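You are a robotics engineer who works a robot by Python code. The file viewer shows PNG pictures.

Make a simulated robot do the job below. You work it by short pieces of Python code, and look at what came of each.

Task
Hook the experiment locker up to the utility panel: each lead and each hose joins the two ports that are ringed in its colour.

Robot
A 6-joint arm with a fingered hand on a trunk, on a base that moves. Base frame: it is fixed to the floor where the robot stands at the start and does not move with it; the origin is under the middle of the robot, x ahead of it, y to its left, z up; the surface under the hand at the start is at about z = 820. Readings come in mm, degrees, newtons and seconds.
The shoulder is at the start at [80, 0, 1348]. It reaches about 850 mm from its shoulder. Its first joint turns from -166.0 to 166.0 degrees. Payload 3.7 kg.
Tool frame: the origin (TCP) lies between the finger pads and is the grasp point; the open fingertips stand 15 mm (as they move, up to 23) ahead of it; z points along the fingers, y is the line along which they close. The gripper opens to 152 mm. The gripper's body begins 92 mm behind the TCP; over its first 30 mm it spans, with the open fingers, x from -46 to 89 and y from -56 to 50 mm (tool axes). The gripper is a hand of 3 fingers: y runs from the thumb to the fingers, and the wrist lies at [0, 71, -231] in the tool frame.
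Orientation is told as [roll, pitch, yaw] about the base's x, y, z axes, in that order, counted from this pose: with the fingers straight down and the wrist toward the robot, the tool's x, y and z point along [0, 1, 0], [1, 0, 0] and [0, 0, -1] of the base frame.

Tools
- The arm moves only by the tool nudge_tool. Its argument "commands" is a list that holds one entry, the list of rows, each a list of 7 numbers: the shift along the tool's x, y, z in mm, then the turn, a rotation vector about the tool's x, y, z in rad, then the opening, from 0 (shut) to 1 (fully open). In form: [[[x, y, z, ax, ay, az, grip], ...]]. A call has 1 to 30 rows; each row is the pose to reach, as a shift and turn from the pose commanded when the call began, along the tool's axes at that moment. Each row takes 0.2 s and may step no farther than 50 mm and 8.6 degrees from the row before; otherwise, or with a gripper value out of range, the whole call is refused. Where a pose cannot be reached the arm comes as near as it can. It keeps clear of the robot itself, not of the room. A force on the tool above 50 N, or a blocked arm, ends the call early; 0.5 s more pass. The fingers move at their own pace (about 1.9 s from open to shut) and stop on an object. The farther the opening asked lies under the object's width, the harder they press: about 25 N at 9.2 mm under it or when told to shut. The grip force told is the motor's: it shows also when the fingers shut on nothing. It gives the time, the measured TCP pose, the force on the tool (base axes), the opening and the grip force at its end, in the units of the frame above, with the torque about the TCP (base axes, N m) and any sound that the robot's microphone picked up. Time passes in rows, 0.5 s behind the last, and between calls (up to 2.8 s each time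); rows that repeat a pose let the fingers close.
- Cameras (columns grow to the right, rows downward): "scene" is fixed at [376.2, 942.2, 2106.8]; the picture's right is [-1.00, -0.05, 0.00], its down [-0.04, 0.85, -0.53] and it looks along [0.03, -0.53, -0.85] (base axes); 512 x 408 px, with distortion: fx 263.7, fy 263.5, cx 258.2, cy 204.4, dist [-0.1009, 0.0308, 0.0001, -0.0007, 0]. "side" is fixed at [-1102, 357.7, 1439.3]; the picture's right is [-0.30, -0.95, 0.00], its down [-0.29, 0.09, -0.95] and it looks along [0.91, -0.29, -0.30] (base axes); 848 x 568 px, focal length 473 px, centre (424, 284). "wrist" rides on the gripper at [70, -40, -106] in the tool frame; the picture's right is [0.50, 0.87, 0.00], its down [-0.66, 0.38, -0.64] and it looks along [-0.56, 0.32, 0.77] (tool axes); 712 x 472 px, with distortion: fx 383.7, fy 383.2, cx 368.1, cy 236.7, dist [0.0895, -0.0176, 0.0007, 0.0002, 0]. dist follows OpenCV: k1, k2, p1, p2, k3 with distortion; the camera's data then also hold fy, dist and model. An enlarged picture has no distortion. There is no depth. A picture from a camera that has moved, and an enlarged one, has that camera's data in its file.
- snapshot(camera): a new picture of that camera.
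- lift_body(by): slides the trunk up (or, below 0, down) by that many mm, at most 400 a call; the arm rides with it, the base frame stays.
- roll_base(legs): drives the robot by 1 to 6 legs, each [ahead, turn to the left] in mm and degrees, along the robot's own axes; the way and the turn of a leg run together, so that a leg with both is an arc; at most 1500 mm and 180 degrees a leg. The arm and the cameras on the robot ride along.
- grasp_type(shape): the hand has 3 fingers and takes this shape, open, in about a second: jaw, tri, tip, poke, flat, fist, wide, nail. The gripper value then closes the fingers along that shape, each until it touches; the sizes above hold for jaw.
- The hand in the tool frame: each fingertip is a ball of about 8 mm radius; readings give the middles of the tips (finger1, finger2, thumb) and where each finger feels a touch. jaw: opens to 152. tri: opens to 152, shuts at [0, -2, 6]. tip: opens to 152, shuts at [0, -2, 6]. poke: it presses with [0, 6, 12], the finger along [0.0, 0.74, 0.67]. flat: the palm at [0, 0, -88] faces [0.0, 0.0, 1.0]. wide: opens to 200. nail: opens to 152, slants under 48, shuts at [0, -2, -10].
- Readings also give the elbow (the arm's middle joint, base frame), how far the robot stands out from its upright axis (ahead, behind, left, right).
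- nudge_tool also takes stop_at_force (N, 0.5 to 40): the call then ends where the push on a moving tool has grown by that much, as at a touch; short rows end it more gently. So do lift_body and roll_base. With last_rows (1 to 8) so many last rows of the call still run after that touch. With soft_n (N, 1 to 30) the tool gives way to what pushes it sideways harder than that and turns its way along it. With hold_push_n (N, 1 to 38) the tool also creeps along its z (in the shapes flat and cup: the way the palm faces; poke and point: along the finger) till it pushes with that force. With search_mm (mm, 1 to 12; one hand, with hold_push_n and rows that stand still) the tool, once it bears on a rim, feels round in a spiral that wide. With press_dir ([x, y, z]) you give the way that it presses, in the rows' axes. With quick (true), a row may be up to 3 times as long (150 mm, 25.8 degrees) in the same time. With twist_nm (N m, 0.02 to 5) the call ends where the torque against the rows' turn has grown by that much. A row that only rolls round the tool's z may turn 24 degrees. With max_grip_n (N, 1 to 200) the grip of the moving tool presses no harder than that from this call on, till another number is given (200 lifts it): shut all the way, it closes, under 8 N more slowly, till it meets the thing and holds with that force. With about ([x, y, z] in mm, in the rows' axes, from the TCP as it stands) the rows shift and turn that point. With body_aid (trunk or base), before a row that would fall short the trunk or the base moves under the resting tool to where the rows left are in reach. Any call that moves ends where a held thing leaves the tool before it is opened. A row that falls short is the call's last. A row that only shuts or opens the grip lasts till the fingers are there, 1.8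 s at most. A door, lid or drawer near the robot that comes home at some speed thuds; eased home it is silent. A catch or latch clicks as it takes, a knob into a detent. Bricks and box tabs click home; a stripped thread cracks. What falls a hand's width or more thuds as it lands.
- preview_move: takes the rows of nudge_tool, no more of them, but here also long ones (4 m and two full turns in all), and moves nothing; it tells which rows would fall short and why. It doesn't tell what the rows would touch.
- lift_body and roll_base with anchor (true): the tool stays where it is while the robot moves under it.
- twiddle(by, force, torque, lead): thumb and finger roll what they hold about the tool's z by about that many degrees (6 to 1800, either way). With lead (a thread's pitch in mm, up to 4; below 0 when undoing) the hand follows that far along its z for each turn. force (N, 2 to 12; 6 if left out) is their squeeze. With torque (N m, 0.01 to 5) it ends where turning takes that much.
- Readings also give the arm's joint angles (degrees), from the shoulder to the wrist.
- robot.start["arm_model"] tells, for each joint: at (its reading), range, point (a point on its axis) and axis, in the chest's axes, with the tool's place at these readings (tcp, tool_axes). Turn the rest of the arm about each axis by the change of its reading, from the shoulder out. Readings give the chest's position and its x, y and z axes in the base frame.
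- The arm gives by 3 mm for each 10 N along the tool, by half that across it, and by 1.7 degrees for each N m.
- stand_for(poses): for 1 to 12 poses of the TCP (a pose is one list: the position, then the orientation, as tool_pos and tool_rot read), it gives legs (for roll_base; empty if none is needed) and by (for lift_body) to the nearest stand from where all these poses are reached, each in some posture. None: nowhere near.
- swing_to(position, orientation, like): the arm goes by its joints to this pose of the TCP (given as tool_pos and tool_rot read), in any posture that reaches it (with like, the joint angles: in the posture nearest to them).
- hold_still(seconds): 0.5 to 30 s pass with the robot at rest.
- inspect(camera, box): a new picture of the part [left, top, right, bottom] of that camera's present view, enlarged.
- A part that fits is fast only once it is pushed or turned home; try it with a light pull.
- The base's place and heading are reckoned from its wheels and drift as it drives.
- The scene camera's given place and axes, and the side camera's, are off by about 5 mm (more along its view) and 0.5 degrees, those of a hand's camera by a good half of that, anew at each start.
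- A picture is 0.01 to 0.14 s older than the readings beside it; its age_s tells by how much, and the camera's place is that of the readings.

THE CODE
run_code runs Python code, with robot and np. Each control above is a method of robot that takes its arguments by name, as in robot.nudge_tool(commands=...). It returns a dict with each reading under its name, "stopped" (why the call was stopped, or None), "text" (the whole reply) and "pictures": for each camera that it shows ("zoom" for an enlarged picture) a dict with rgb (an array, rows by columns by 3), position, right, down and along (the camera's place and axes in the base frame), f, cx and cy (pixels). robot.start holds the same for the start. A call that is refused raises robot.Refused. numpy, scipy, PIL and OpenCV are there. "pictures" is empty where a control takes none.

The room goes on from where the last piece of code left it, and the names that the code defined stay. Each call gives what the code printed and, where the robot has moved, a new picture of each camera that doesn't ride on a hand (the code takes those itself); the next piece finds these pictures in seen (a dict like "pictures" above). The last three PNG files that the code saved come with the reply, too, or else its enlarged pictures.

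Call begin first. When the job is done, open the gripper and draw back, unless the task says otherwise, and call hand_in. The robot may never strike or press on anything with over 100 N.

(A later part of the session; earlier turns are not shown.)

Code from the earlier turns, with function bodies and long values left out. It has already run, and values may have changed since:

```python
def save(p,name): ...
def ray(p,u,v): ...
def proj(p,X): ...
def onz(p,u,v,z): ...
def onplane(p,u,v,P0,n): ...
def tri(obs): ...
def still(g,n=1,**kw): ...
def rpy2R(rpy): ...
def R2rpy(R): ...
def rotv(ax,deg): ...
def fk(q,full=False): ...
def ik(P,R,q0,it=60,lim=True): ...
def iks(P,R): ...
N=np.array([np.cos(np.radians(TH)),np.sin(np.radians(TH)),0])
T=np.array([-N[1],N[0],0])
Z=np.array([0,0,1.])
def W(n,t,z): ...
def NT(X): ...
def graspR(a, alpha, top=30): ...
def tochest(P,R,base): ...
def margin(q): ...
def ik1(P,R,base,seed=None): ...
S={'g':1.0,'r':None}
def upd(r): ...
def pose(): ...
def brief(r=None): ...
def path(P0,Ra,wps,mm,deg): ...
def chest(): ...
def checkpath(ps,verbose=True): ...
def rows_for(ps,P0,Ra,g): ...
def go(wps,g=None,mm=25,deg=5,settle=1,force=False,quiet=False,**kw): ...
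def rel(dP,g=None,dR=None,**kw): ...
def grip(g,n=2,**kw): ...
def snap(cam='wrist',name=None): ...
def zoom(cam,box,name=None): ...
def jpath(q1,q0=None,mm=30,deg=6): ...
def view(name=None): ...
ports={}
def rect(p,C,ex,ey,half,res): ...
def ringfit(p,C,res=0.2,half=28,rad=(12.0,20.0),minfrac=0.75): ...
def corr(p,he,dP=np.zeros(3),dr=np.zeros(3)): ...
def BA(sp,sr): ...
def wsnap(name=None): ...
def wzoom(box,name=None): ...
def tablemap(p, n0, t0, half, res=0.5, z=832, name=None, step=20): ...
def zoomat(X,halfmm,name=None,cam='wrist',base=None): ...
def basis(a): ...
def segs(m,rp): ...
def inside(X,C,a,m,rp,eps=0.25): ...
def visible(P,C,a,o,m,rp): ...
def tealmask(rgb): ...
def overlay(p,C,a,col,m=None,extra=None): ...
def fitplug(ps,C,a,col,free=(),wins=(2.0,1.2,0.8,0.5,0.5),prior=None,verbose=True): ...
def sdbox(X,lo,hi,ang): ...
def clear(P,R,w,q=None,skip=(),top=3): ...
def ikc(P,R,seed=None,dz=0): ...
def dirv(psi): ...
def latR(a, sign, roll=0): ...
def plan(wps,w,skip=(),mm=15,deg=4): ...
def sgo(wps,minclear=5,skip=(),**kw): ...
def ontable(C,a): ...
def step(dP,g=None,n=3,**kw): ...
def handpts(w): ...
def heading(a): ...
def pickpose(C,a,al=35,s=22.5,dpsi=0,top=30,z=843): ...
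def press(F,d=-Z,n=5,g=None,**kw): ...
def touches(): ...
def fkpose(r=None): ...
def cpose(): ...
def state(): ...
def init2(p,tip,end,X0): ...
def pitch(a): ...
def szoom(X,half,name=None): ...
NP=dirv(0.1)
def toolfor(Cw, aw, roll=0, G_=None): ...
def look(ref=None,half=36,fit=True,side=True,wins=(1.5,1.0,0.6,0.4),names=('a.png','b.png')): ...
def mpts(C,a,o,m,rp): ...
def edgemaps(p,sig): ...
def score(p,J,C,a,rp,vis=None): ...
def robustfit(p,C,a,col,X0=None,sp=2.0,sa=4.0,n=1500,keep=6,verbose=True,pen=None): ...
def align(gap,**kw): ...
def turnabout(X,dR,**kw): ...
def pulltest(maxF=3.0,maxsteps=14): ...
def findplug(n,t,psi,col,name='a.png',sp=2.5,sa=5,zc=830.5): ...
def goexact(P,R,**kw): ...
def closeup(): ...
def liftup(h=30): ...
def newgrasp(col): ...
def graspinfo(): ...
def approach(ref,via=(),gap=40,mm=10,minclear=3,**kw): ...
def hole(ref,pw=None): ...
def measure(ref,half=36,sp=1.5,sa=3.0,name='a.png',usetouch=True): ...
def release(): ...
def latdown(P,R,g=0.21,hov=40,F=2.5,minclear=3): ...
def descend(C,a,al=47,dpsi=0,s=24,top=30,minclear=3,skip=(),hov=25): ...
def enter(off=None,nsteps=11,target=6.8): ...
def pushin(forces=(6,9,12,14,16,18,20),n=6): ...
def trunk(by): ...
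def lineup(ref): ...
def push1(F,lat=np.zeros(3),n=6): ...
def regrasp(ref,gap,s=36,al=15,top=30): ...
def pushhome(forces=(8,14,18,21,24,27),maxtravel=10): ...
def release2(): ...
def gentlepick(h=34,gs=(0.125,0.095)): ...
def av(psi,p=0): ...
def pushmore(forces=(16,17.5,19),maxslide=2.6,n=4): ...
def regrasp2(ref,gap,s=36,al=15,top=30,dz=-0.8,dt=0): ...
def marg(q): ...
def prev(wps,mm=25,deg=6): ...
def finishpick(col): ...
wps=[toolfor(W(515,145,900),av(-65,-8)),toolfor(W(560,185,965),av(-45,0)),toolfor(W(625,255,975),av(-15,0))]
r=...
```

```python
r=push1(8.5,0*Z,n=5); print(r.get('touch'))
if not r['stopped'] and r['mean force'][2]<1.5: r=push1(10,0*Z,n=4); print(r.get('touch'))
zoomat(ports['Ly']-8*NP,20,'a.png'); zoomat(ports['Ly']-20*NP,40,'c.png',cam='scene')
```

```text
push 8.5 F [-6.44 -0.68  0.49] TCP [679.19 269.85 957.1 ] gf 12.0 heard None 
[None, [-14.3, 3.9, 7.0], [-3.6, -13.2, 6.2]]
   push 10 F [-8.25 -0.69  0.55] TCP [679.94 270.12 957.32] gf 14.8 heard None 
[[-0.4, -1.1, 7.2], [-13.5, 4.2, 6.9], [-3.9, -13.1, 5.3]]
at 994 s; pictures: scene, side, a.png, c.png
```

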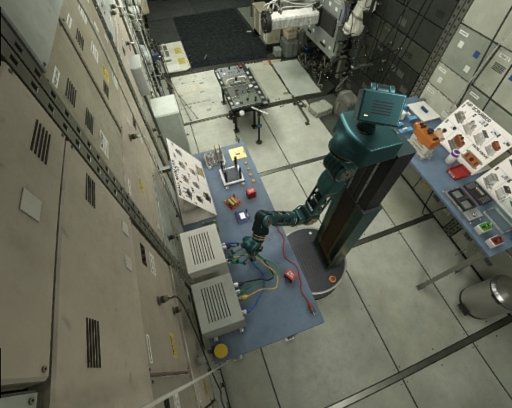

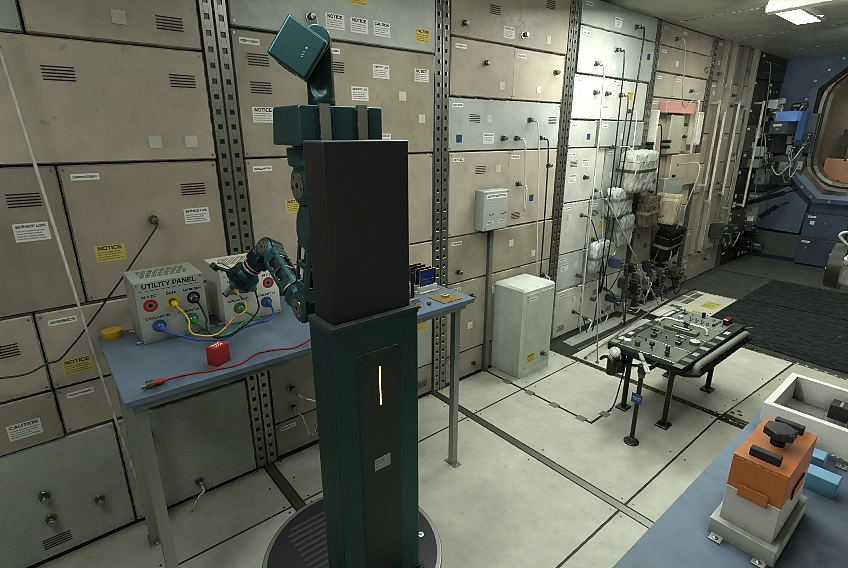

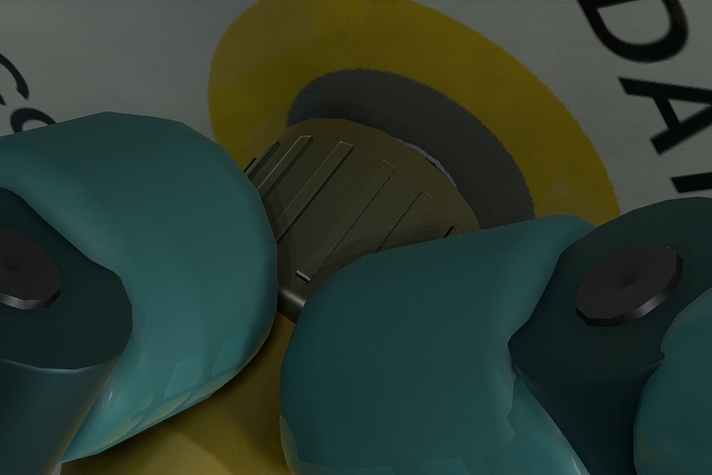

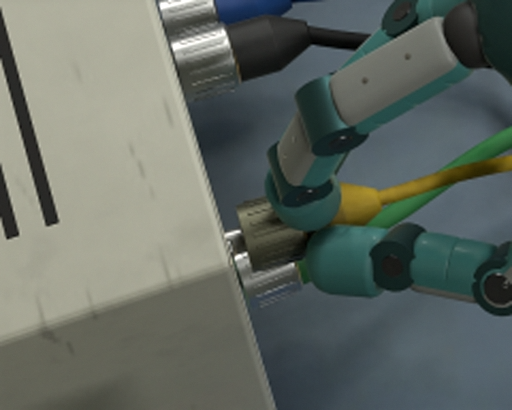

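```python
def easeoff():
    for i in range(6):
        F=np.array(S['r']['mean force']); fn=F@NP
        if fn>-1.2: break
        r=step(NP*np.clip((fn+0.5)*0.3,-2,-0.4)+np.clip((F-fn*NP+0.3*Z)*0.15,-0.5,0.5)); print('   F',NT(r['mean force']),'TCP',NT(cpose()[0]),'gf',r['grip_force'],r['stopped'] or '')
def letgo():
    for d,g in ((0*NP,0.165),(-2.5*NP,0.19),(-5*NP+1*Z,0.23),(-4*NP+2*Z,0.23)):
        r=step(d,g=g,n=3); brief()
easeoff(); letgo()
zoomat(ports['Ly']-20*NP,36,'a.png')
regrasp2('Ly',4.5,dt=0); zoomat(ports['Ly']-25*NP,40,'b.png'); zoomat(ports['Ly']-20*NP,45,'c.png',cam='scene')
```

```text
F [-6.45 -0.54  0.23] TCP [680.34 270.75 958.15] gf 13.3 
   F [-3.09 -0.08  0.38] TCP [680.14 270.68 958.02] gf 12.0 
   F [-2.98 -0.46  0.26] TCP [680.01 270.62 958.02] gf 11.6 
   F [-1.52 -0.62  0.63] TCP [678.41 270.4  955.82] gf 6.4 
   F [-0.1   0.1   0.26] TCP [678.19 270.39 955.92] gf 6.1 
t 1000.6 NT [678.65 269.71 956.3 ] rot [54.3, -24.6, -50.8] F [-0.21 -0.14  0.86] Tq [0.   0.01 0.  ] w 24.4 gf 0.1 q [-3.0, 6.8, 0.0, 116.5, 33.2, -87.4, 53.4] stop None
    touch : [None, [-15.3, 2.5, 6.7], [-5.3, -13.2, 6.4]]
t 1001.7 NT [676.24 270.69 956.1 ] rot [54.3, -24.6, -50.8] F [ 0.4  -0.15 -0.22] Tq [ 0.01 -0.    0.01] w 29.8 gf 0.2 q [-3.0, 6.4, 0.0, 116.9, 33.2, -87.5, 53.4] stop None
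t 1002.4 NT [671.06 269.33 957.2 ] rot [54.3, -24.6, -50.8] F [ 0.05 -0.44  0.12] Tq [ 0.01 -0.    0.07] w 33.1 gf 0.0 q [-2.9, 5.8, 0.0, 118.0, 33.2, -87.8, 53.6] stop None
t 1003.1 NT [667.77 270.01 959.8 ] rot [54.2, -24.6, -50.8] F [ 0.42 -0.07  0.15] Tq [0.01 0.03 0.01] w 33.1 gf 0.0 q [-3.0, 5.3, 0.0, 119.1, 33.1, -88.3, 54.1] stop None
path: rows 6 margin 26.5 err 0.0 end q [ -4.  -5.   0. 117.  36. -64.  37.]
  clearance [(16.1, 'L', 'f12', 0), (67.1, 'U', 'th2', 5), (104.9, 'table', 'f21', 5)]
t 1005.5 NT [663.26 269.78 952.4 ] rot [72.8, -29.1, -59.4] F [-0.49 -0.01  0.29] Tq [-0.01  0.    0.  ] w 33.1 gf 0.0 q [-3.6, -5.3, 0.0, 116.1, 36.2, -62.8, 36.3] stop None
   ring off [-1.02  0.23  0.73] 0.6833333333333333
t 1006.7 NT [663.15 269.51 942.6 ] rot [72.8, -29.1, -59.4] F [ 0.06 -0.03 -0.68] Tq [-0.   -0.01  0.01] w 33.1 gf 0.0 q [-3.7, -5.6, 0.0, 114.5, 36.7, -61.3, 35.1] stop None
   cam-pose [664.02 270.16 944.74] tips [[21.9, 13.4, 5.7], [-22.0, 12.9, 6.1], [-0.6, -25.7, 5.7]] touch(world) []
at 1007 s; pictures: scene, side, a.png, b.png, c.png
```

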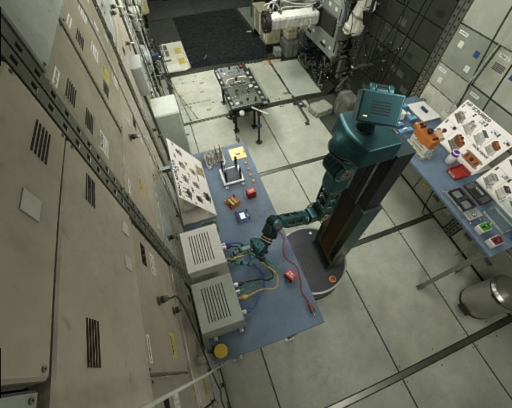

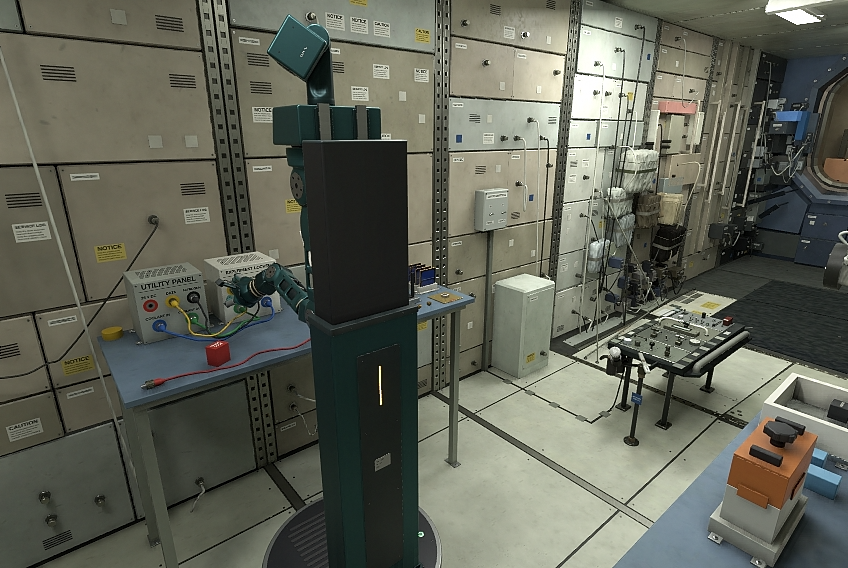

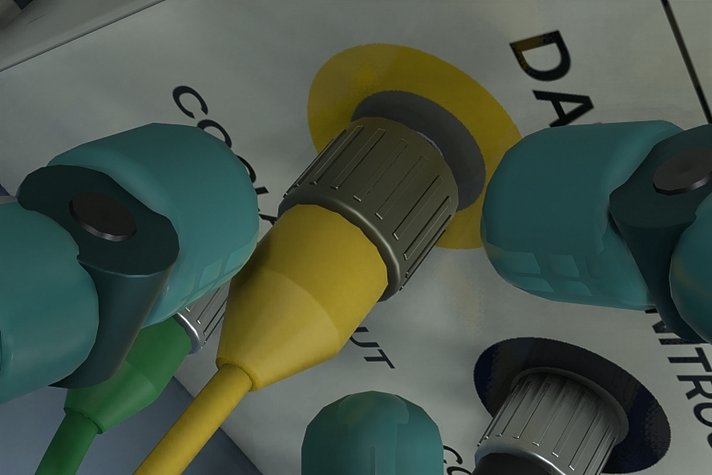

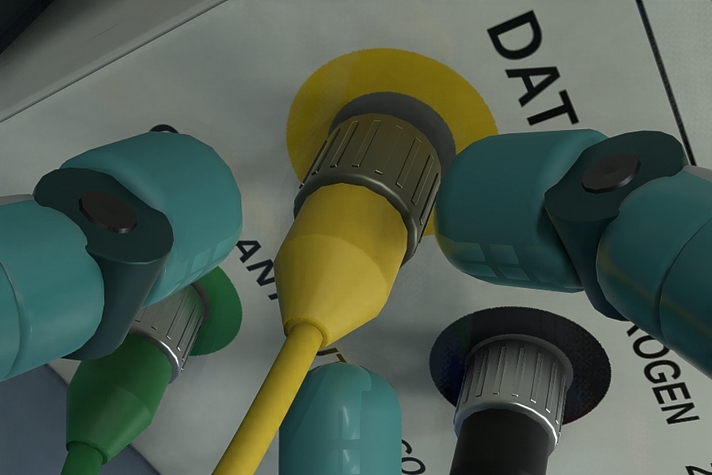

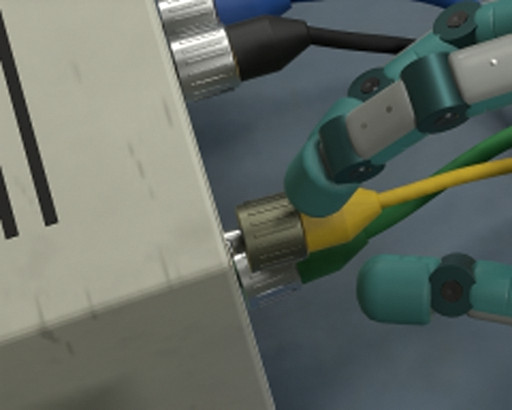

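```python
grip(0.12,3); grip(0.0,3); state()
ok=pushhome(forces=(8,14,19,23,26,29,32)); print(ok); brief(); zoomat(ports['Ly']-25*NP,40,'b.png'); zoomat(ports['Ly']-20*NP,45,'c.png',cam='scene')
```

```text
t 1008.1 NT [662.79 268.36 944.8 ] rot [72.8, -29.1, -59.4] F [-0.85 -0.21  0.07] Tq [ 0.01  0.06 -0.03] w 18.1 gf 3.2 q [-3.7, -5.7, 0.0, 114.6, 36.7, -61.4, 35.2] stop None
    touch : [[7.6, 4.4, 7.8], [-7.7, 6.0, 11.1], [0.1, -8.8, 10.6]]
   tips [[13.8, 7.8, 5.3], [-12.2, 6.8, 5.3], [-0.3, -15.0, 5.7]]
t 1009.2 NT [662.36 268.1  944.8 ] rot [72.7, -29.0, -59.5] F [-2.6  -1.01 -0.03] Tq [-0.   -0.01 -0.06] w 16.8 gf 9.1 q [-3.8, -5.7, 0.0, 114.7, 36.6, -61.3, 35.3] stop None
    touch : [[5.7, 4.0, 8.5], [-9.0, 4.4, 11.3], [-2.5, -7.1, 6.0]]
   tips [[12.0, 6.9, 3.7], [-11.0, 5.5, 5.5], [0.3, -13.0, 4.4]]
   cam-pose [661.77 269.19 945.67] tips [[12.0, 6.9, 3.7], [-11.0, 5.5, 5.5], [0.3, -13.0, 4.4]] touch(world) [[671.8, 268.6, 950.2], [671.2, 260.9, 937.4], [666.1, 274.1, 938.6]]
   push 8 F [-7.21 -1.72  0.47] TCP [662.1  268.95 946.17] gf 20.6 heard None 
   push 14 F [-11.78  -2.56   0.25] TCP [661.81 269.24 944.86] gf 24.7 heard None 
   push 19 F [-13.93  -2.57   1.16] TCP [667.4  269.46 946.54] gf 24.9 heard snap 
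True
t 1013.0 NT [667.15 268.75 944.9 ] rot [72.8, -29.1, -59.6] F [-13.93  -2.57   1.16] Tq [-0.03 -0.03 -0.11] w 14.8 gf 24.9 q [-3.6, -4.6, 0.0, 113.5, 36.6, -61.5, 35.3] stop None
    touch : [[8.3, 3.9, 10.8], [-10.2, 3.7, 14.2], [-3.1, -8.5, 10.6]]
    heard : snap
at 1013 s; pictures: scene, side, b.png, c.png
```

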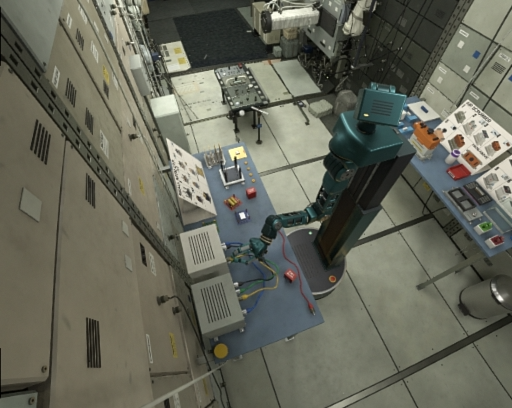

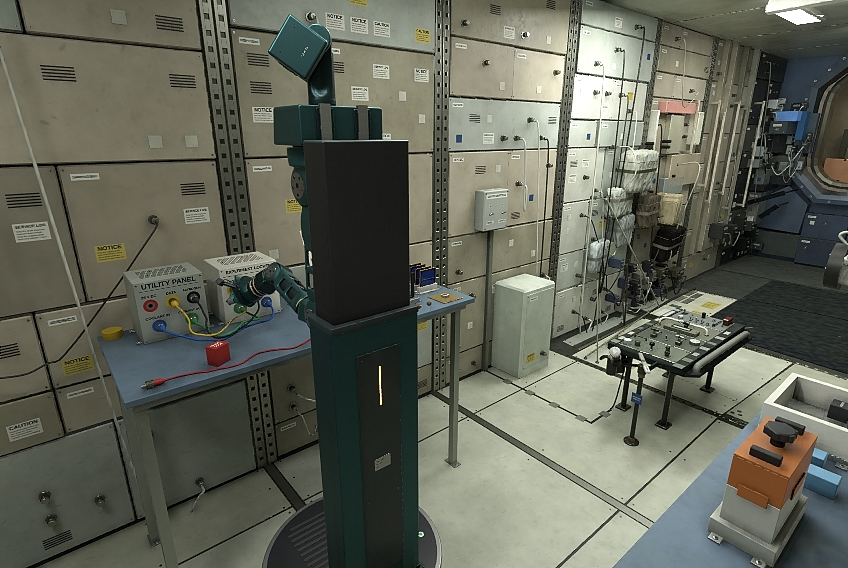

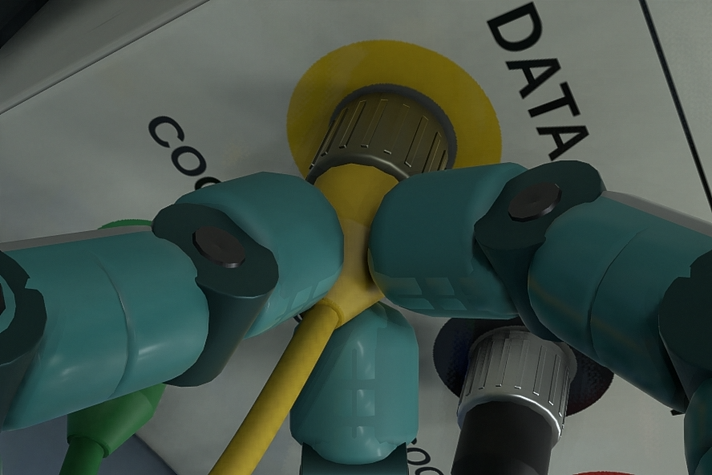

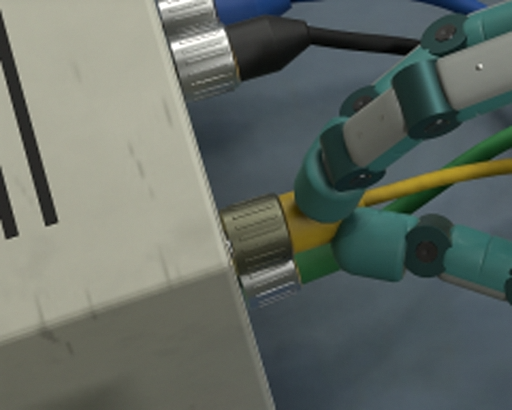

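```python
pulltest(maxF=2.0,maxsteps=12); release2()
zoomat(ports['Ly']-20*NP,45,'c.png',cam='scene')
for dz in (0,50,100,130):
  print('dz',dz)
  for Pw,psi in [((406,588,838),2),((406,595,930),2),((410,595,1020),2),((500,595,1020),-10),((585,585,1020),-20),((592,572,838),-20)]:
    out=[]
    for al in (84,70,55):
        q,e=ikc(W(*Pw),graspR(dirv(psi),al,-30),dz=dz); out.append((al,round(float(marg(q))),round(float(e),1)))
    print('  ',Pw,out,q.round(0))
```

```text
pull: F [-9.7  -1.26  0.97] n 667.4  
   pull: F [-4.35 -1.08  0.48] n 667.3  
   pull: F [-2.33 -0.67  0.64] n 667.3  
   pull: F [-0.8  -1.38  1.65] n 667.4  
   pull: F [ 2.37 -1.14  2.52] n 667.3  
t 1019.1 NT [665.56 269.07 945.  ] rot [72.9, -29.0, -59.4] F [0.09 0.01 0.11] Tq [-0.01 -0.01  0.  ] w 34.6 gf 0.0 q [-3.3, -5.1, 0.0, 114.3, 36.9, -61.8, 35.0] stop None
t 1020.7 NT [662.14 268.08 966.4 ] rot [72.9, -29.0, -59.4] F [ 0.09 -0.58 -0.6 ] Tq [-0.02  0.01 -0.01] w 34.7 gf 0.1 q [-3.3, -4.8, 0.0, 118.8, 35.5, -65.7, 38.2] stop None
t 1022.5 NT [ 642.58  267.46 1006.4 ] rot [72.9, -29.0, -59.4] F [ 0.91 -0.15  0.5 ] Tq [0.   0.03 0.  ] w 34.7 gf 0.0 q [-3.5, -5.5, 0.0, 128.9, 33.4, -73.3, 43.9] stop None
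dz 0
   (406, 588, 838) [(84, 0, 31.2), (70, 0, 52.2), (55, 0, 94.9)] [-81.   6.   0.  96. -45. -55. 172.]
   (406, 595, 930) [(84, 0, 25.8), (70, 0, 25.3), (55, 0, 40.5)] [-81.  10.   0. 111. -38. -69. 172.]
   (410, 595, 1020) [(84, 0, 18.2), (70, 0, 0.0), (55, 1, 0.0)] [-80.  18.   0. 121. -35. -83. 171.]
   (500, 595, 1020) [(84, 0, 28.9), (70, 0, 14.3), (55, 0, 10.9)] [-70.  26.   0. 108. -36. -79. 172.]
   (585, 585, 1020) [(84, 0, 40.0), (70, 0, 29.7), (55, 0, 29.6)] [-61.  33.   0.  94. -38. -74. 172.]
   (592, 572, 838) [(84, 0, 54.1), (70, 0, 81.3), (55, 0, 133.0)] [-60.  27.   0.  65. -51. -49. 172.]
dz 50
   (406, 588, 838) [(84, 0, 35.9), (70, 0, 72.5), (55, 0, 135.9)] [-82.   8.   0.  84. -52. -48. 172.]
   (406, 595, 930) [(84, 0, 29.7), (70, 0, 40.1), (55, 0, 68.9)] [-81.   8.   0. 103. -41. -61. 172.]
   (410, 595, 1020) [(84, 0, 21.5), (70, 0, 12.9), (55, 0, 18.5)] [-80.  13.   0. 116. -36. -75. 172.]
   (500, 595, 1020) [(84, 0, 33.1), (70, 0, 27.0), (55, 0, 33.6)] [-70.  21.   0. 103. -38. -72. 172.]
   (585, 585, 1020) [(84, 0, 44.8), (70, 0, 42.5), (55, 0, 52.3)] [-61.  30.   0.  88. -40. -68. 172.]
   (592, 572, 838) [(84, 0, 63.9), (70, 0, 112.2), (55, 0, 213.1)] [-62.  35.   0.  42. -65. -42. 172.]
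dz 100
   (406, 588, 838) [(84, 0, 42.0), (70, 0, 100.6), (55, 0, 194.2)] [-84.  12.   0.  68. -62. -44. 172.]
   (406, 595, 930) [(84, 0, 33.9), (70, 0, 57.2), (55, 0, 102.6)] [-82.   8.   0.  93. -46. -54. 172.]
   (410, 595, 1020) [(84, 0, 25.0), (70, 0, 26.4), (55, 0, 44.1)] [-80.  10.   0. 109. -38. -67. 172.]
   (500, 595, 1020) [(84, 0, 37.7), (70, 0, 41.0), (55, 0, 59.2)] [-70.  19.   0.  96. -40. -64. 172.]
   (585, 585, 1020) [(84, 0, 50.3), (70, 0, 57.4), (55, 0, 79.5)] [-61.  28.   0.  81. -43. -61. 172.]
   (592, 572, 838) [(84, 0, 84.9), (70, 0, 194.3), (55, 0, 359.5)] [-71.  42.   0.  14. -96. -39. 172.]
dz 130
   (406, 588, 838) [(84, 0, 47.3), (70, 0, 125.3), (55, 0, 255.8)] [-87.  18.   0.  51. -73. -42. 172.]
   (406, 595, 930) [(84, 0, 36.9), (70, 0, 69.4), (55, 0, 127.0)] [-82.   8.   0.  86. -50. -50. 172.]
   (410, 595, 1020) [(84, 0, 27.1), (70, 0, 35.1), (55, 0, 60.9)] [-81.   8.   0. 104. -40. -62. 172.]
   (500, 595, 1020) [(84, 0, 40.7), (70, 0, 50.3), (55, 0, 76.7)] [-70.  18.   0.  91. -42. -60. 172.]
   (585, 585, 1020) [(84, 0, 54.1), (70, 0, 67.9), (55, 0, 99.1)] [-61.  28.   0.  75. -46. -57. 172.]
   (592, 572, 838) [(84, 0, 126.5), (70, 0, 284.6), (55, 0, 436.6)] [ -76.   44.    0.    2. -117.  -45.  172.]
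at 1023 s; pictures: scene, side, c.png
```

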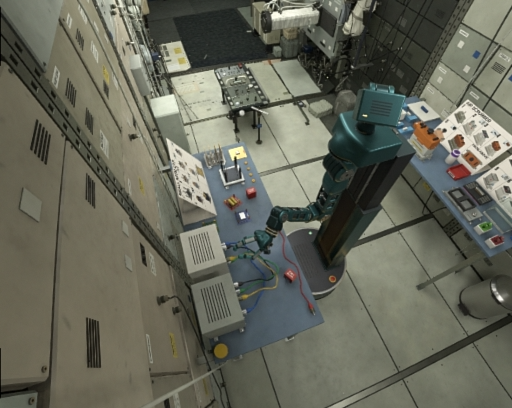

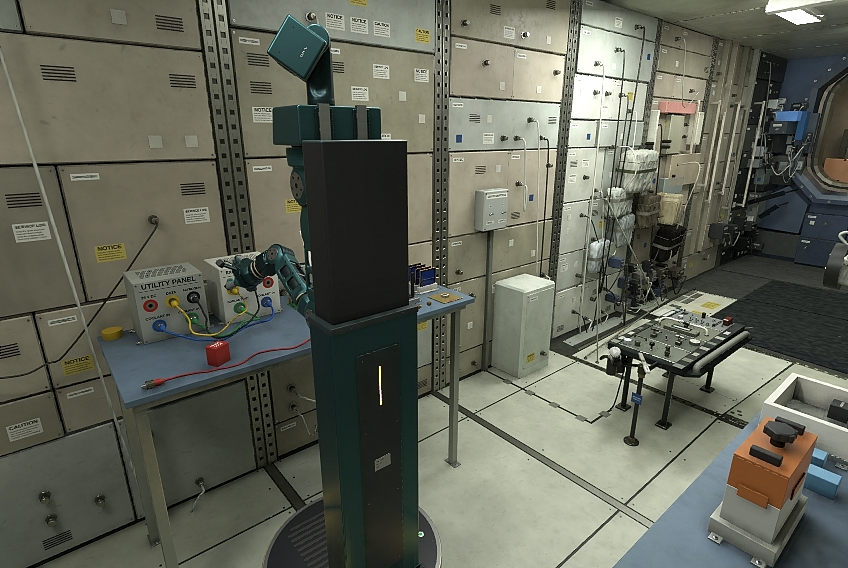

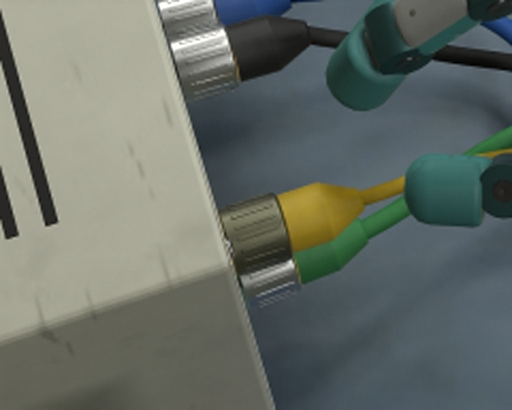

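```python
for top in (30,90):
 for dz in (0,60,120):
  print('top',top,'dz',dz); q=np.array([-60,10,0,110,-20,-80,100.])
  for Pw,psi in [((400,588,838),2),((400,595,930),2),((405,595,1020),2),((500,595,1020),-10),((580,585,1020),-20),((585,572,838),-20)]:
    out=[]
    for al in (90,84,72,60):
        q_,e=ikc(W(*Pw),graspR(dirv(psi),al,top),seed=q,dz=dz); out.append((al,round(float(marg(q_))),round(float(e),1)))
        if al==84: qq=q_
    print('  ',Pw,out,qq.round(0))
```

```text
top 30 dz 0
   (400, 588, 838) [(90, 24, 0.0), (84, 26, 0.0), (72, 31, 0.0), (60, 38, 0.0)] [-57.  19.   0.  92.  31. -89. 118.]
   (400, 595, 930) [(90, 10, 0.0), (84, 11, 0.0), (72, 14, 0.0), (60, 20, 0.0)] [ -57.   25.    0.  103.   32. -104.  127.]
   (405, 595, 1020) [(90, 0, 7.6), (84, 0, 10.0), (72, 0, 6.5), (60, 2, 0.0)] [ -57.   35.    0.  108.   36. -115.  136.]
   (500, 595, 1020) [(90, 6, 0.0), (84, 6, 0.0), (72, 6, 0.0), (60, 9, 0.0)] [ -48.   41.    0.   95.   32. -109.  133.]
   (580, 585, 1020) [(90, 14, 0.0), (84, 13, 0.0), (72, 14, 0.0), (60, 17, 0.0)] [ -42.   47.    0.   81.   29. -102.  132.]
   (585, 572, 838) [(90, 39, 0.0), (84, 40, 0.0), (72, 43, 0.0), (60, 48, 0.0)] [-40.  37.   0.  60.  31. -75. 115.]
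top 30 dz 60
   (400, 588, 838) [(90, 34, 0.0), (84, 36, 0.0), (72, 43, 0.0), (60, 51, 0.0)] [-57.  17.   0.  80.  32. -79. 111.]
   (400, 595, 930) [(90, 19, 0.0), (84, 21, 0.0), (72, 26, 0.0), (60, 32, 0.0)] [-57.  21.   0.  95.  31. -94. 121.]
   (405, 595, 1020) [(90, 6, 0.0), (84, 7, 0.0), (72, 9, 0.0), (60, 14, 0.0)] [ -57.   28.    0.  105.   33. -108.  130.]
   (500, 595, 1020) [(90, 13, 0.0), (84, 14, 0.0), (72, 16, 0.0), (60, 20, 0.0)] [ -48.   35.    0.   91.   31. -101.  128.]
   (580, 585, 1020) [(90, 21, 0.0), (84, 21, 0.0), (72, 23, 0.0), (60, 26, 0.0)] [-42.  42.   0.  77.  29. -94. 127.]
   (585, 572, 838) [(90, 29, 0.0), (84, 40, 0.0), (72, 52, 0.0), (60, 54, 0.0)] [-40.  39.   0.  42.  34. -62. 106.]
top 30 dz 120
   (400, 588, 838) [(90, 45, 0.0), (84, 48, 0.0), (72, 55, 0.0), (60, 58, 0.0)] [-57.  19.   0.  65.  35. -67. 103.]
   (400, 595, 930) [(90, 29, 0.0), (84, 31, 0.0), (72, 37, 0.0), (60, 44, 0.0)] [-57.  19.   0.  85.  31. -84. 115.]
   (405, 595, 1020) [(90, 15, 0.0), (84, 16, 0.0), (72, 20, 0.0), (60, 26, 0.0)] [-57.  23.   0.  98.  32. -99. 123.]
   (500, 595, 1020) [(90, 22, 0.0), (84, 23, 0.0), (72, 26, 0.0), (60, 31, 0.0)] [-48.  31.   0.  84.  30. -92. 123.]
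   (580, 585, 1020) [(90, 30, 0.0), (84, 30, 0.0), (72, 33, 0.0), (60, 37, 0.0)] [-42.  39.   0.  70.  29. -85. 122.]
   (585, 572, 838) [(90, 0, 32.6), (84, 31, 15.4), (72, 19, 0.0), (60, 30, 0.0)] [-40.  38.   0.  33.  37. -52.  99.]
top 90 dz 0
   (400, 588, 838) [(90, 0, 29.5), (84, 0, 25.7), (72, 0, 10.6), (60, 3, 0.0)] [ -58.   31.    0.   72.   32. -115.   67.]
   (400, 595, 930) [(90, 0, 102.0), (84, 0, 103.2), (72, 0, 99.1), (60, 0, 81.3)] [ -57.   37.    0.   84.   40. -115.   80.]
   (405, 595, 1020) [(90, 0, 155.0), (84, 0, 164.6), (72, 0, 185.2), (60, 0, 198.2)] [ -55.   47.    0.   89.   53. -115.   95.]
   (500, 595, 1020) [(90, 0, 105.0), (84, 0, 112.1), (72, 0, 122.9), (60, 0, 121.6)] [ -48.   53.    0.   72.   43. -115.   85.]
   (580, 585, 1020) [(90, 0, 39.5), (84, 0, 49.7), (72, 0, 60.1), (60, 0, 58.5)] [ -41.   62.    0.   50.   36. -115.   78.]
   (585, 572, 838) [(90, 14, 29.7), (84, 19, 15.9), (72, 20, 0.0), (60, 20, 0.0)] [-40.  57.   0.  22.  28. -96.  58.]
top 90 dz 60
   (400, 588, 838) [(90, 6, 0.0), (84, 7, 0.0), (72, 10, 0.0), (60, 15, 0.0)] [ -58.   32.    0.   58.   29. -108.   59.]
   (400, 595, 930) [(90, 0, 52.9), (84, 0, 50.2), (72, 0, 37.8), (60, 0, 15.6)] [ -58.   33.    0.   75.   34. -115.   71.]
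   (405, 595, 1020) [(90, 0, 122.7), (84, 0, 126.6), (72, 0, 129.5), (60, 0, 116.8)] [ -56.   40.    0.   86.   43. -115.   84.]
   (500, 595, 1020) [(90, 0, 67.8), (84, 0, 71.5), (72, 0, 72.6), (60, 0, 61.8)] [ -48.   48.    0.   67.   37. -115.   77.]
   (580, 585, 1020) [(90, 2, 0.0), (84, 0, 6.3), (72, 0, 14.5), (60, 0, 8.8)] [ -42.   58.    0.   44.   33. -115.   72.]
   (585, 572, 838) [(90, 19, 55.4), (84, 11, 36.1), (72, 1, 18.8), (60, 15, 3.0)] [-40.  55.   0.  13.  28. -85.  52.]
top 90 dz 120
   (400, 588, 838) [(90, 14, 45.1), (84, 23, 0.0), (72, 24, 0.0), (60, 29, 0.0)] [-58.  37.   0.  33.  27. -92.  50.]
   (400, 595, 930) [(90, 1, 0.0), (84, 1, 0.0), (72, 4, 0.0), (60, 9, 0.0)] [ -58.   32.    0.   64.   30. -114.   63.]
   (405, 595, 1020) [(90, 0, 78.1), (84, 0, 77.0), (72, 0, 67.7), (60, 0, 46.8)] [ -57.   35.    0.   79.   36. -115.   74.]
   (500, 595, 1020) [(90, 0, 19.5), (84, 0, 22.4), (72, 0, 18.6), (60, 0, 4.1)] [ -49.   45.    0.   59.   33. -115.   70.]
   (580, 585, 1020) [(90, 10, 11.0), (84, 11, 0.0), (72, 8, 0.0), (60, 9, 0.0)] [ -42.   60.    0.   28.   30. -104.   64.]
   (585, 572, 838) [(90, 10, 77.9), (84, 6, 72.4), (72, 0, 49.7), (60, 0, 36.6)] [-40.  53.   0.   8.  26. -80.  50.]
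at 1023 s; pictures: none, as the robot has not moved
```

```python
trunk(60)
wps=[(W(590,330,1050),graspR(dirv(0),35,30)),(W(520,480,1020),graspR(dirv(2),60,30)),(W(410,585,915),graspR(dirv(2),88,30))]
prev(wps)
sgo(wps,g=0.5,mm=18,deg=4,settle=2)
pw=wsnap('a.png'); tablemap(pw,420,560,(110,80),0.33,z=830,name='b.png'); zoom('scene',[255,255,335,335],'c.png')
```

```text
t 1023.8 NT [ 642.62  267.55 1006.  ] rot [72.9, -29.0, -59.4] F [-0.28  0.11 -0.6 ] Tq [ 0.01  0.02 -0.01] w 34.7 gf 0.0 q [-3.5, -8.7, 0.0, 119.2, 36.4, -62.7, 36.0] stop None
   chest [28.4, 223.4, 1384.6]
19 every row is in reach
fingertips at the last pose, as now bent (base frame): [[185.0, 708.0, 911.0], [158.0, 670.0, 910.0], [140.0, 712.0, 910.0]]
path: rows 32 margin 5.7 err 0.0 end q [-54.  22.   0.  91.  36. -94. 119.]
  clearance [(57.4, 'L', 'f12', 0), (81.7, 'table', 'f22', 31), (83.7, 'U', 'th2', 0), (95.6, 'cube', 'f22', 26)]
t 1030.1 NT [409.67 584.71 917.2 ] rot [1.8, -0.8, -35.8] F [-0.05  0.09 -0.15] Tq [ 0.04 -0.01 -0.01] w 75.0 gf 0.1 q [-53.7, 21.4, 0.0, 91.6, 35.7, -94.3, 118.7] stop None
at 1030 s; pictures: scene, side, a.png, b.png, c.png
```

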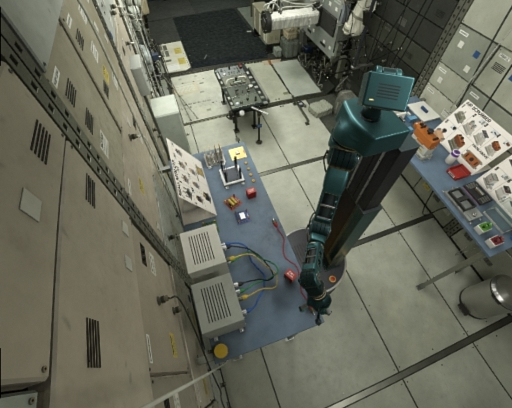

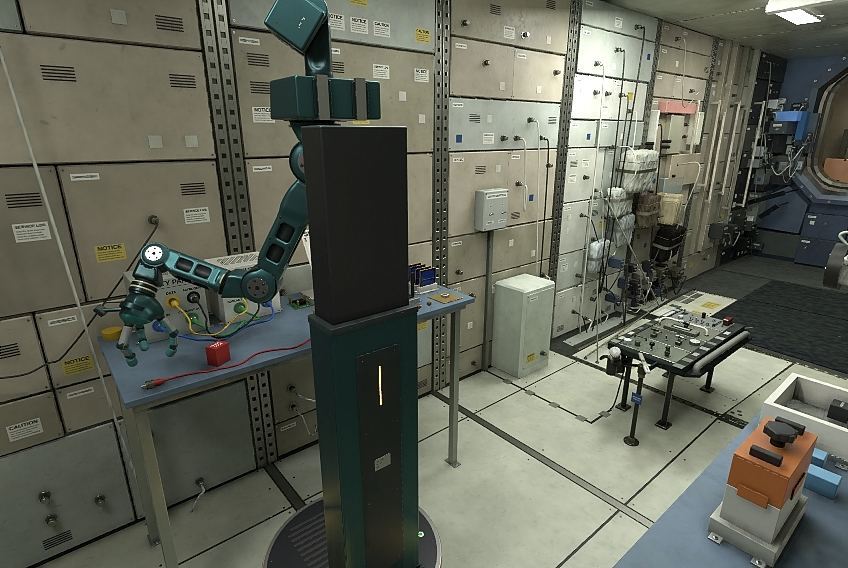

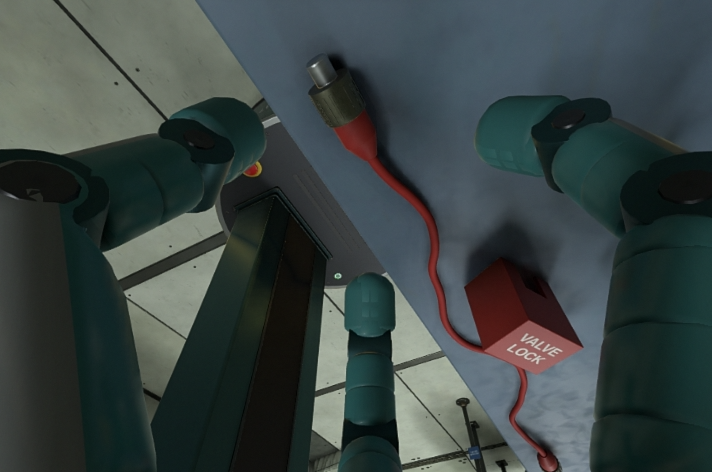

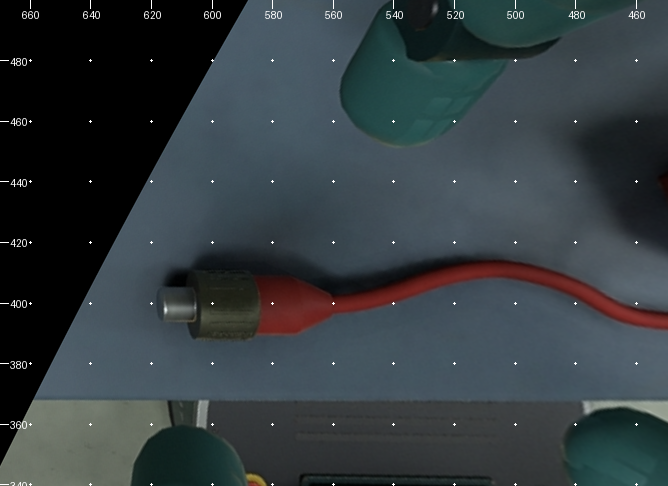

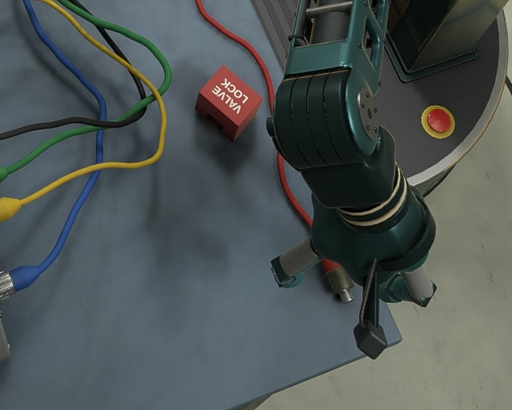

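```python
Cr,ar,_=findplug(399,605,90,'r')
af=dirv(heading(ar)-90); R=graspR(af,90,30); P=Cr-20*ar-6.5*af; P[2]=838
latdown(P,R,hov=35)
zoomat(Cr-20*ar,50,'b.png')
```

```text
plug r [399.95 606.74 830.92] heading 89.5 pitch 0.3
t 1031.6 NT [409.84 584.86 917.3 ] rot [1.8, -0.8, -35.8] F [-0.24 -0.15  0.1 ] Tq [ 0.03 -0.   -0.01] w 31.5 gf 0.1 q [-53.6, 21.4, 0.0, 91.5, 35.7, -94.3, 118.7] stop None
   tips [[17.5, 9.5, 3.7], [-17.7, 10.5, 4.9], [-0.1, -20.8, 5.5]]
path: rows 7 margin 22.0 err 0.0 end q [-55.  19.   0.  79.  36. -81. 114.]
  clearance [(102.1, 'cube', 'f20', 6), (237.7, 'U', 'f10', 0), (305.0, 'L', 'arm', 6)]
t 1035.7 NT [393.33 587.   841.9 ] rot [0.0, 0.3, -38.5] F [ 0.52  0.22 -0.4 ] Tq [-0.02 -0.   -0.01] w 32.0 gf 0.0 q [-55.0, 18.7, 0.0, 79.3, 36.5, -80.8, 114.2] stop None
t 1037.6 NT [392.91 586.74 835.1 ] rot [0.0, 0.2, -38.5] F [ 0.07 -0.05  0.66] Tq [ 0.02 -0.03  0.  ] w 32.9 gf 0.1 q [-55.0, 18.8, 0.0, 77.7, 36.7, -79.6, 113.2] stop None
   cam-pose [393.25 589.25 837.36] tips [[21.0, 11.6, 5.9], [-20.3, 12.5, 6.2], [-0.2, -24.7, 6.2]] touch(world) []
at 1038 s; pictures: scene, side, a.png, b.png
```

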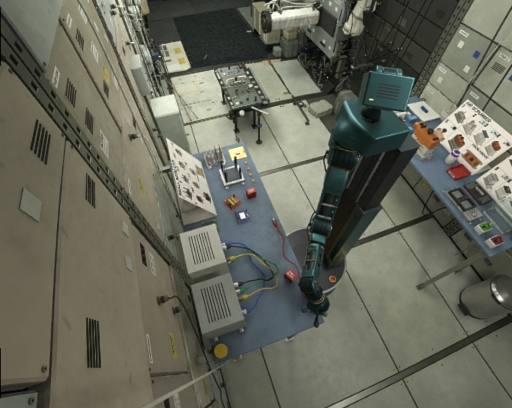

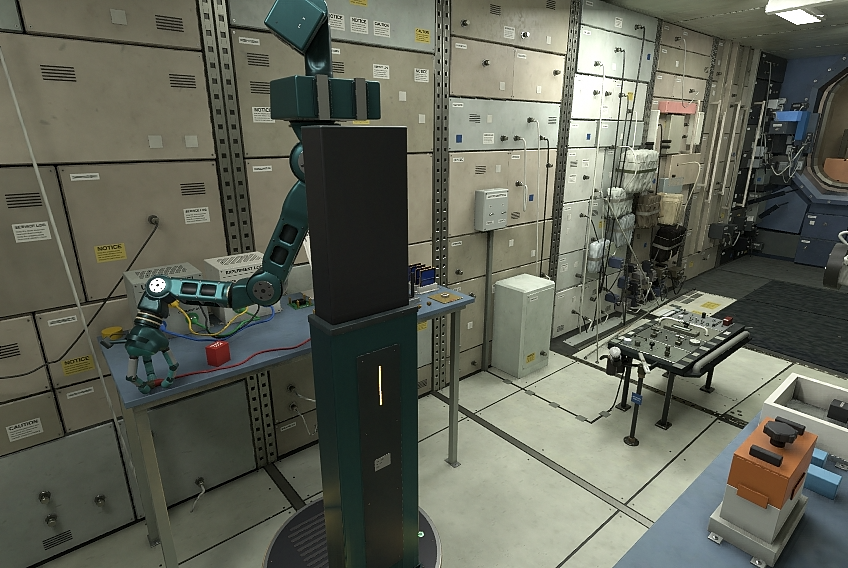

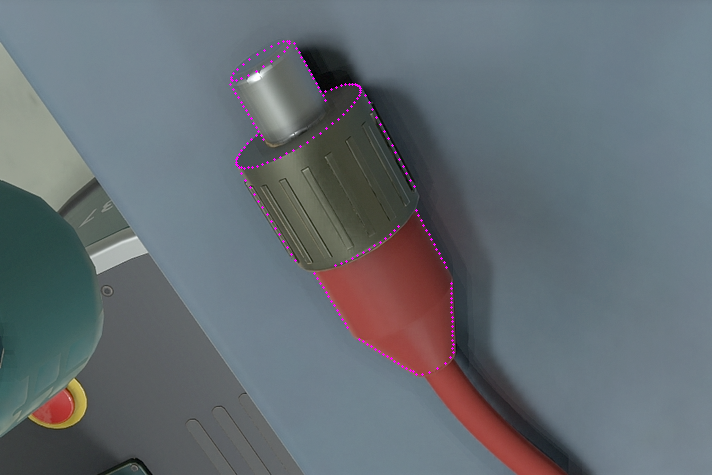

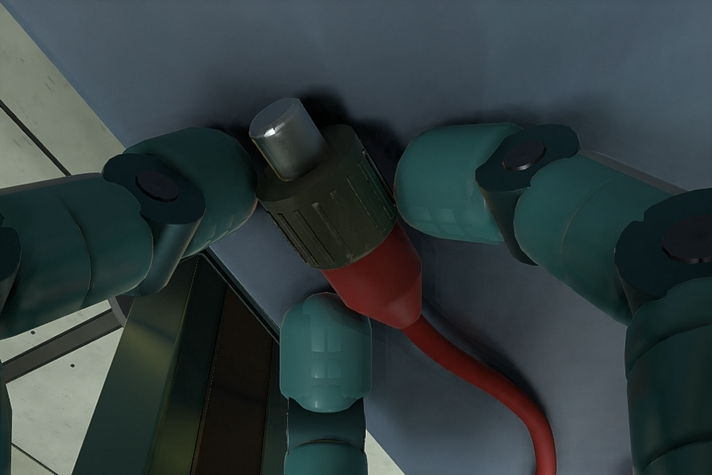

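```python
press(2,n=3); grip(0.03,4); state()
r=rel([0,0,22],mm=4,settle=2); state(); zoomat(cpose()[0]-5*Z,50,'a.png')
if not r['stopped'] and all(t is not None for t in r.get('touch',[None])):
    r=rel(95*Z+4*N,mm=8,settle=2,stop_at_force=4); state()
zoom('side',[120,290,320,420],'b.png'); zoom('scene',[235,205,345,335],'c.png')
```

```text
t 1038.5 NT [393.04 586.79 834.6 ] rot [0.2, 0.3, -38.6] F [0.56 0.5  1.34] Tq [ 0.03 -0.03  0.04] w 32.3 gf 0.1 q [-55.0, 18.7, 0.0, 77.7, 36.7, -79.4, 113.1] stop None
    touch : [[19.4, 13.4, 15.1], None, [5.6, -18.4, 6.4]]
t 1039.8 NT [393.06 587.11 836.1 ] rot [0.1, 0.2, -38.6] F [0.6  0.15 3.48] Tq [-0.   -0.03  0.01] w 24.8 gf 25.0 q [-55.0, 18.6, 0.0, 77.8, 36.6, -79.5, 113.2] stop None
    touch : [[17.4, 7.9, 6.8], [-7.5, 5.0, 1.7], [3.2, -8.0, 3.5]]
   tips [[20.2, 11.7, 5.9], [-10.8, 6.1, 4.0], [0.5, -12.2, 2.5]]
   cam-pose [392.6  588.51 834.74] tips [[20.2, 11.7, 5.9], [-10.8, 6.1, 4.0], [0.5, -12.2, 2.5]] touch(world) [[411.6, 590.2, 827.9], [388.5, 580.5, 833.0], [391.5, 597.1, 831.3]]
t 1041.6 NT [394.24 586.31 856.7 ] rot [0.0, 0.2, -38.5] F [ 0.2  -0.01 -0.26] Tq [ 0.01  0.01 -0.02] w 23.4 gf 17.1 q [-55.0, 18.7, 0.0, 82.2, 36.3, -83.1, 115.9] stop None
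    touch : [[17.0, 8.3, 6.2], [-6.8, 4.8, 2.6], [4.2, -8.0, 2.1]]
   cam-pose [391.87 587.97 856.56] tips [[19.3, 12.8, 7.2], [-10.8, 6.1, 4.0], [-0.4, -12.5, 3.0]] touch(world) [[410.7, 589.1, 850.3], [388.3, 580.5, 853.9], [391.6, 597.0, 854.5]]
t 1046.0 NT [396.96 587.69 951.  ] rot [0.0, 0.3, -38.5] F [-0.3   0.33 -0.69] Tq [ 0.01  0.03 -0.03] w 23.4 gf 17.5 q [-54.4, 22.7, 0.0, 97.0, 36.7, -98.6, 126.6] stop None
    touch : [[16.6, 8.2, 6.2], [-6.4, 5.2, 2.5], [4.5, -8.2, 3.3]]
   cam-pose [396.64 587.9  951.39] tips [[19.3, 12.8, 7.2], [-10.8, 6.1, 4.0], [-0.4, -12.5, 3.0]] touch(world) [[415.1, 589.0, 945.1], [393.6, 580.2, 948.9], [396.5, 597.3, 948.1]]
at 1046 s; pictures: scene, side, a.png, b.png, c.png
```

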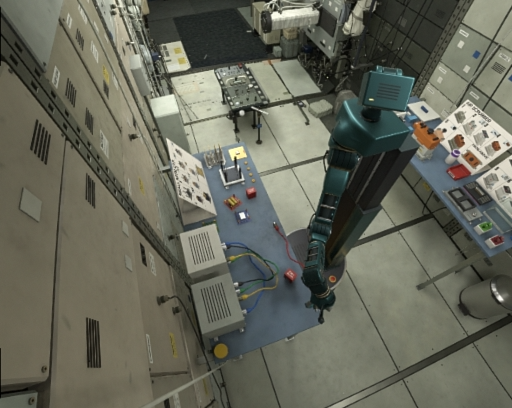

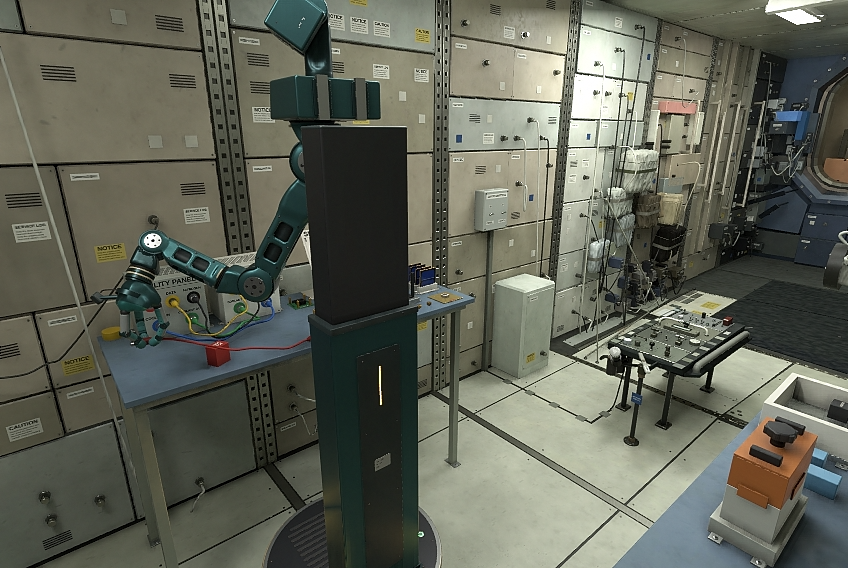

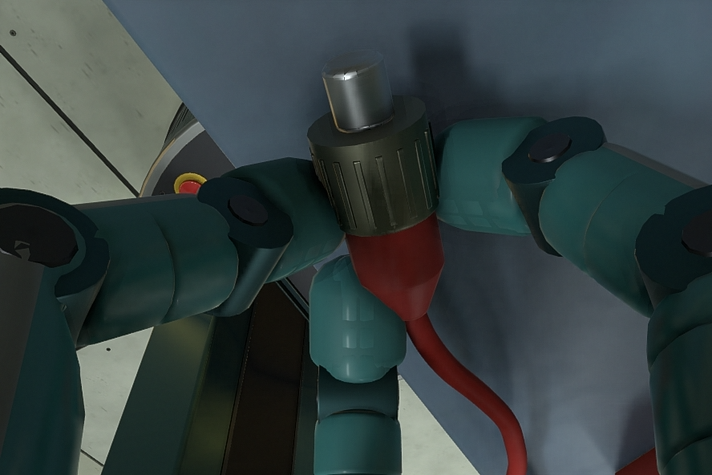

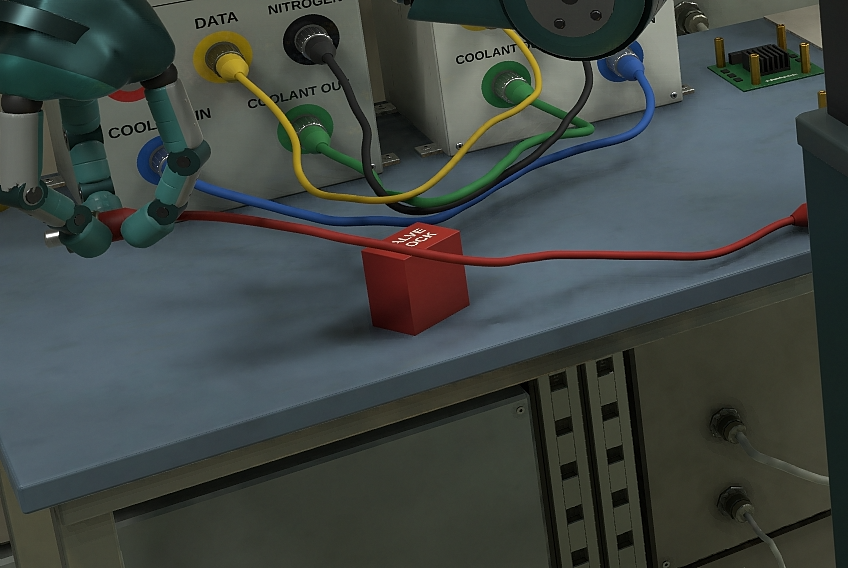

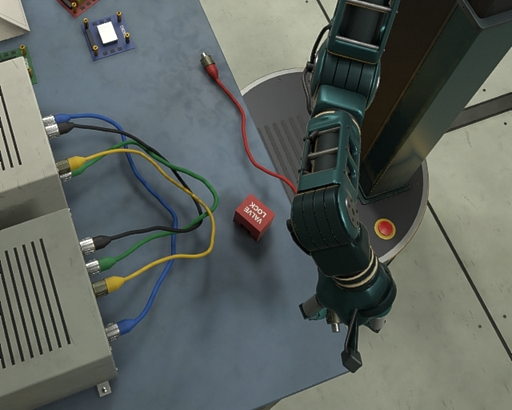

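```python
Rl=graspR(dirv(0),88,30)
wps=[(W(405,588,1020),Rl),(W(480,588,1022),graspR(dirv(-8),88,30))]
prev(wps)
sgo(wps,mm=8,settle=2,stop_at_force=4); state()
zoom('side',[120,270,320,400],'b.png'); zoom('scene',[235,205,345,335],'c.png'); wsnap('a.png')
```

```text
7 every row is in reach
fingertips at the last pose, as now bent (base frame): [[248.0, 731.0, 1017.0], [221.0, 714.0, 1020.0], [217.0, 734.0, 1020.0]]
path: rows 11 margin 5.7 err 0.0 end q [ -48.   35.    0.   94.   36. -105.  131.]
  clearance [(131.5, 'table', 'f22', 0), (148.8, 'cube', 'f22', 0), (173.2, 'U', 'f10', 10)]
t 1052.4 NT [ 480.34  589.59 1021.  ] rot [1.8, -1.2, -45.9] F [ 0.15  0.1  -0.43] Tq [ 0.03 -0.04  0.04] w 23.4 gf 17.5 q [-47.7, 34.6, 0.0, 92.9, 35.3, -104.5, 130.2] stop None
    touch : [[17.2, 7.6, 5.6], [-7.4, 5.0, 3.6], [4.3, -8.3, 2.9]]
   cam-pose [ 480.8   589.13 1022.43] tips [[19.3, 12.8, 7.2], [-10.8, 6.1, 4.0], [-0.4, -12.5, 3.0]] touch(world) [[499.8, 588.5, 1017.5], [476.0, 581.7, 1018.7], [481.8, 598.4, 1019.5]]
at 1052 s; pictures: scene, side, b.png, c.png, a.png
```

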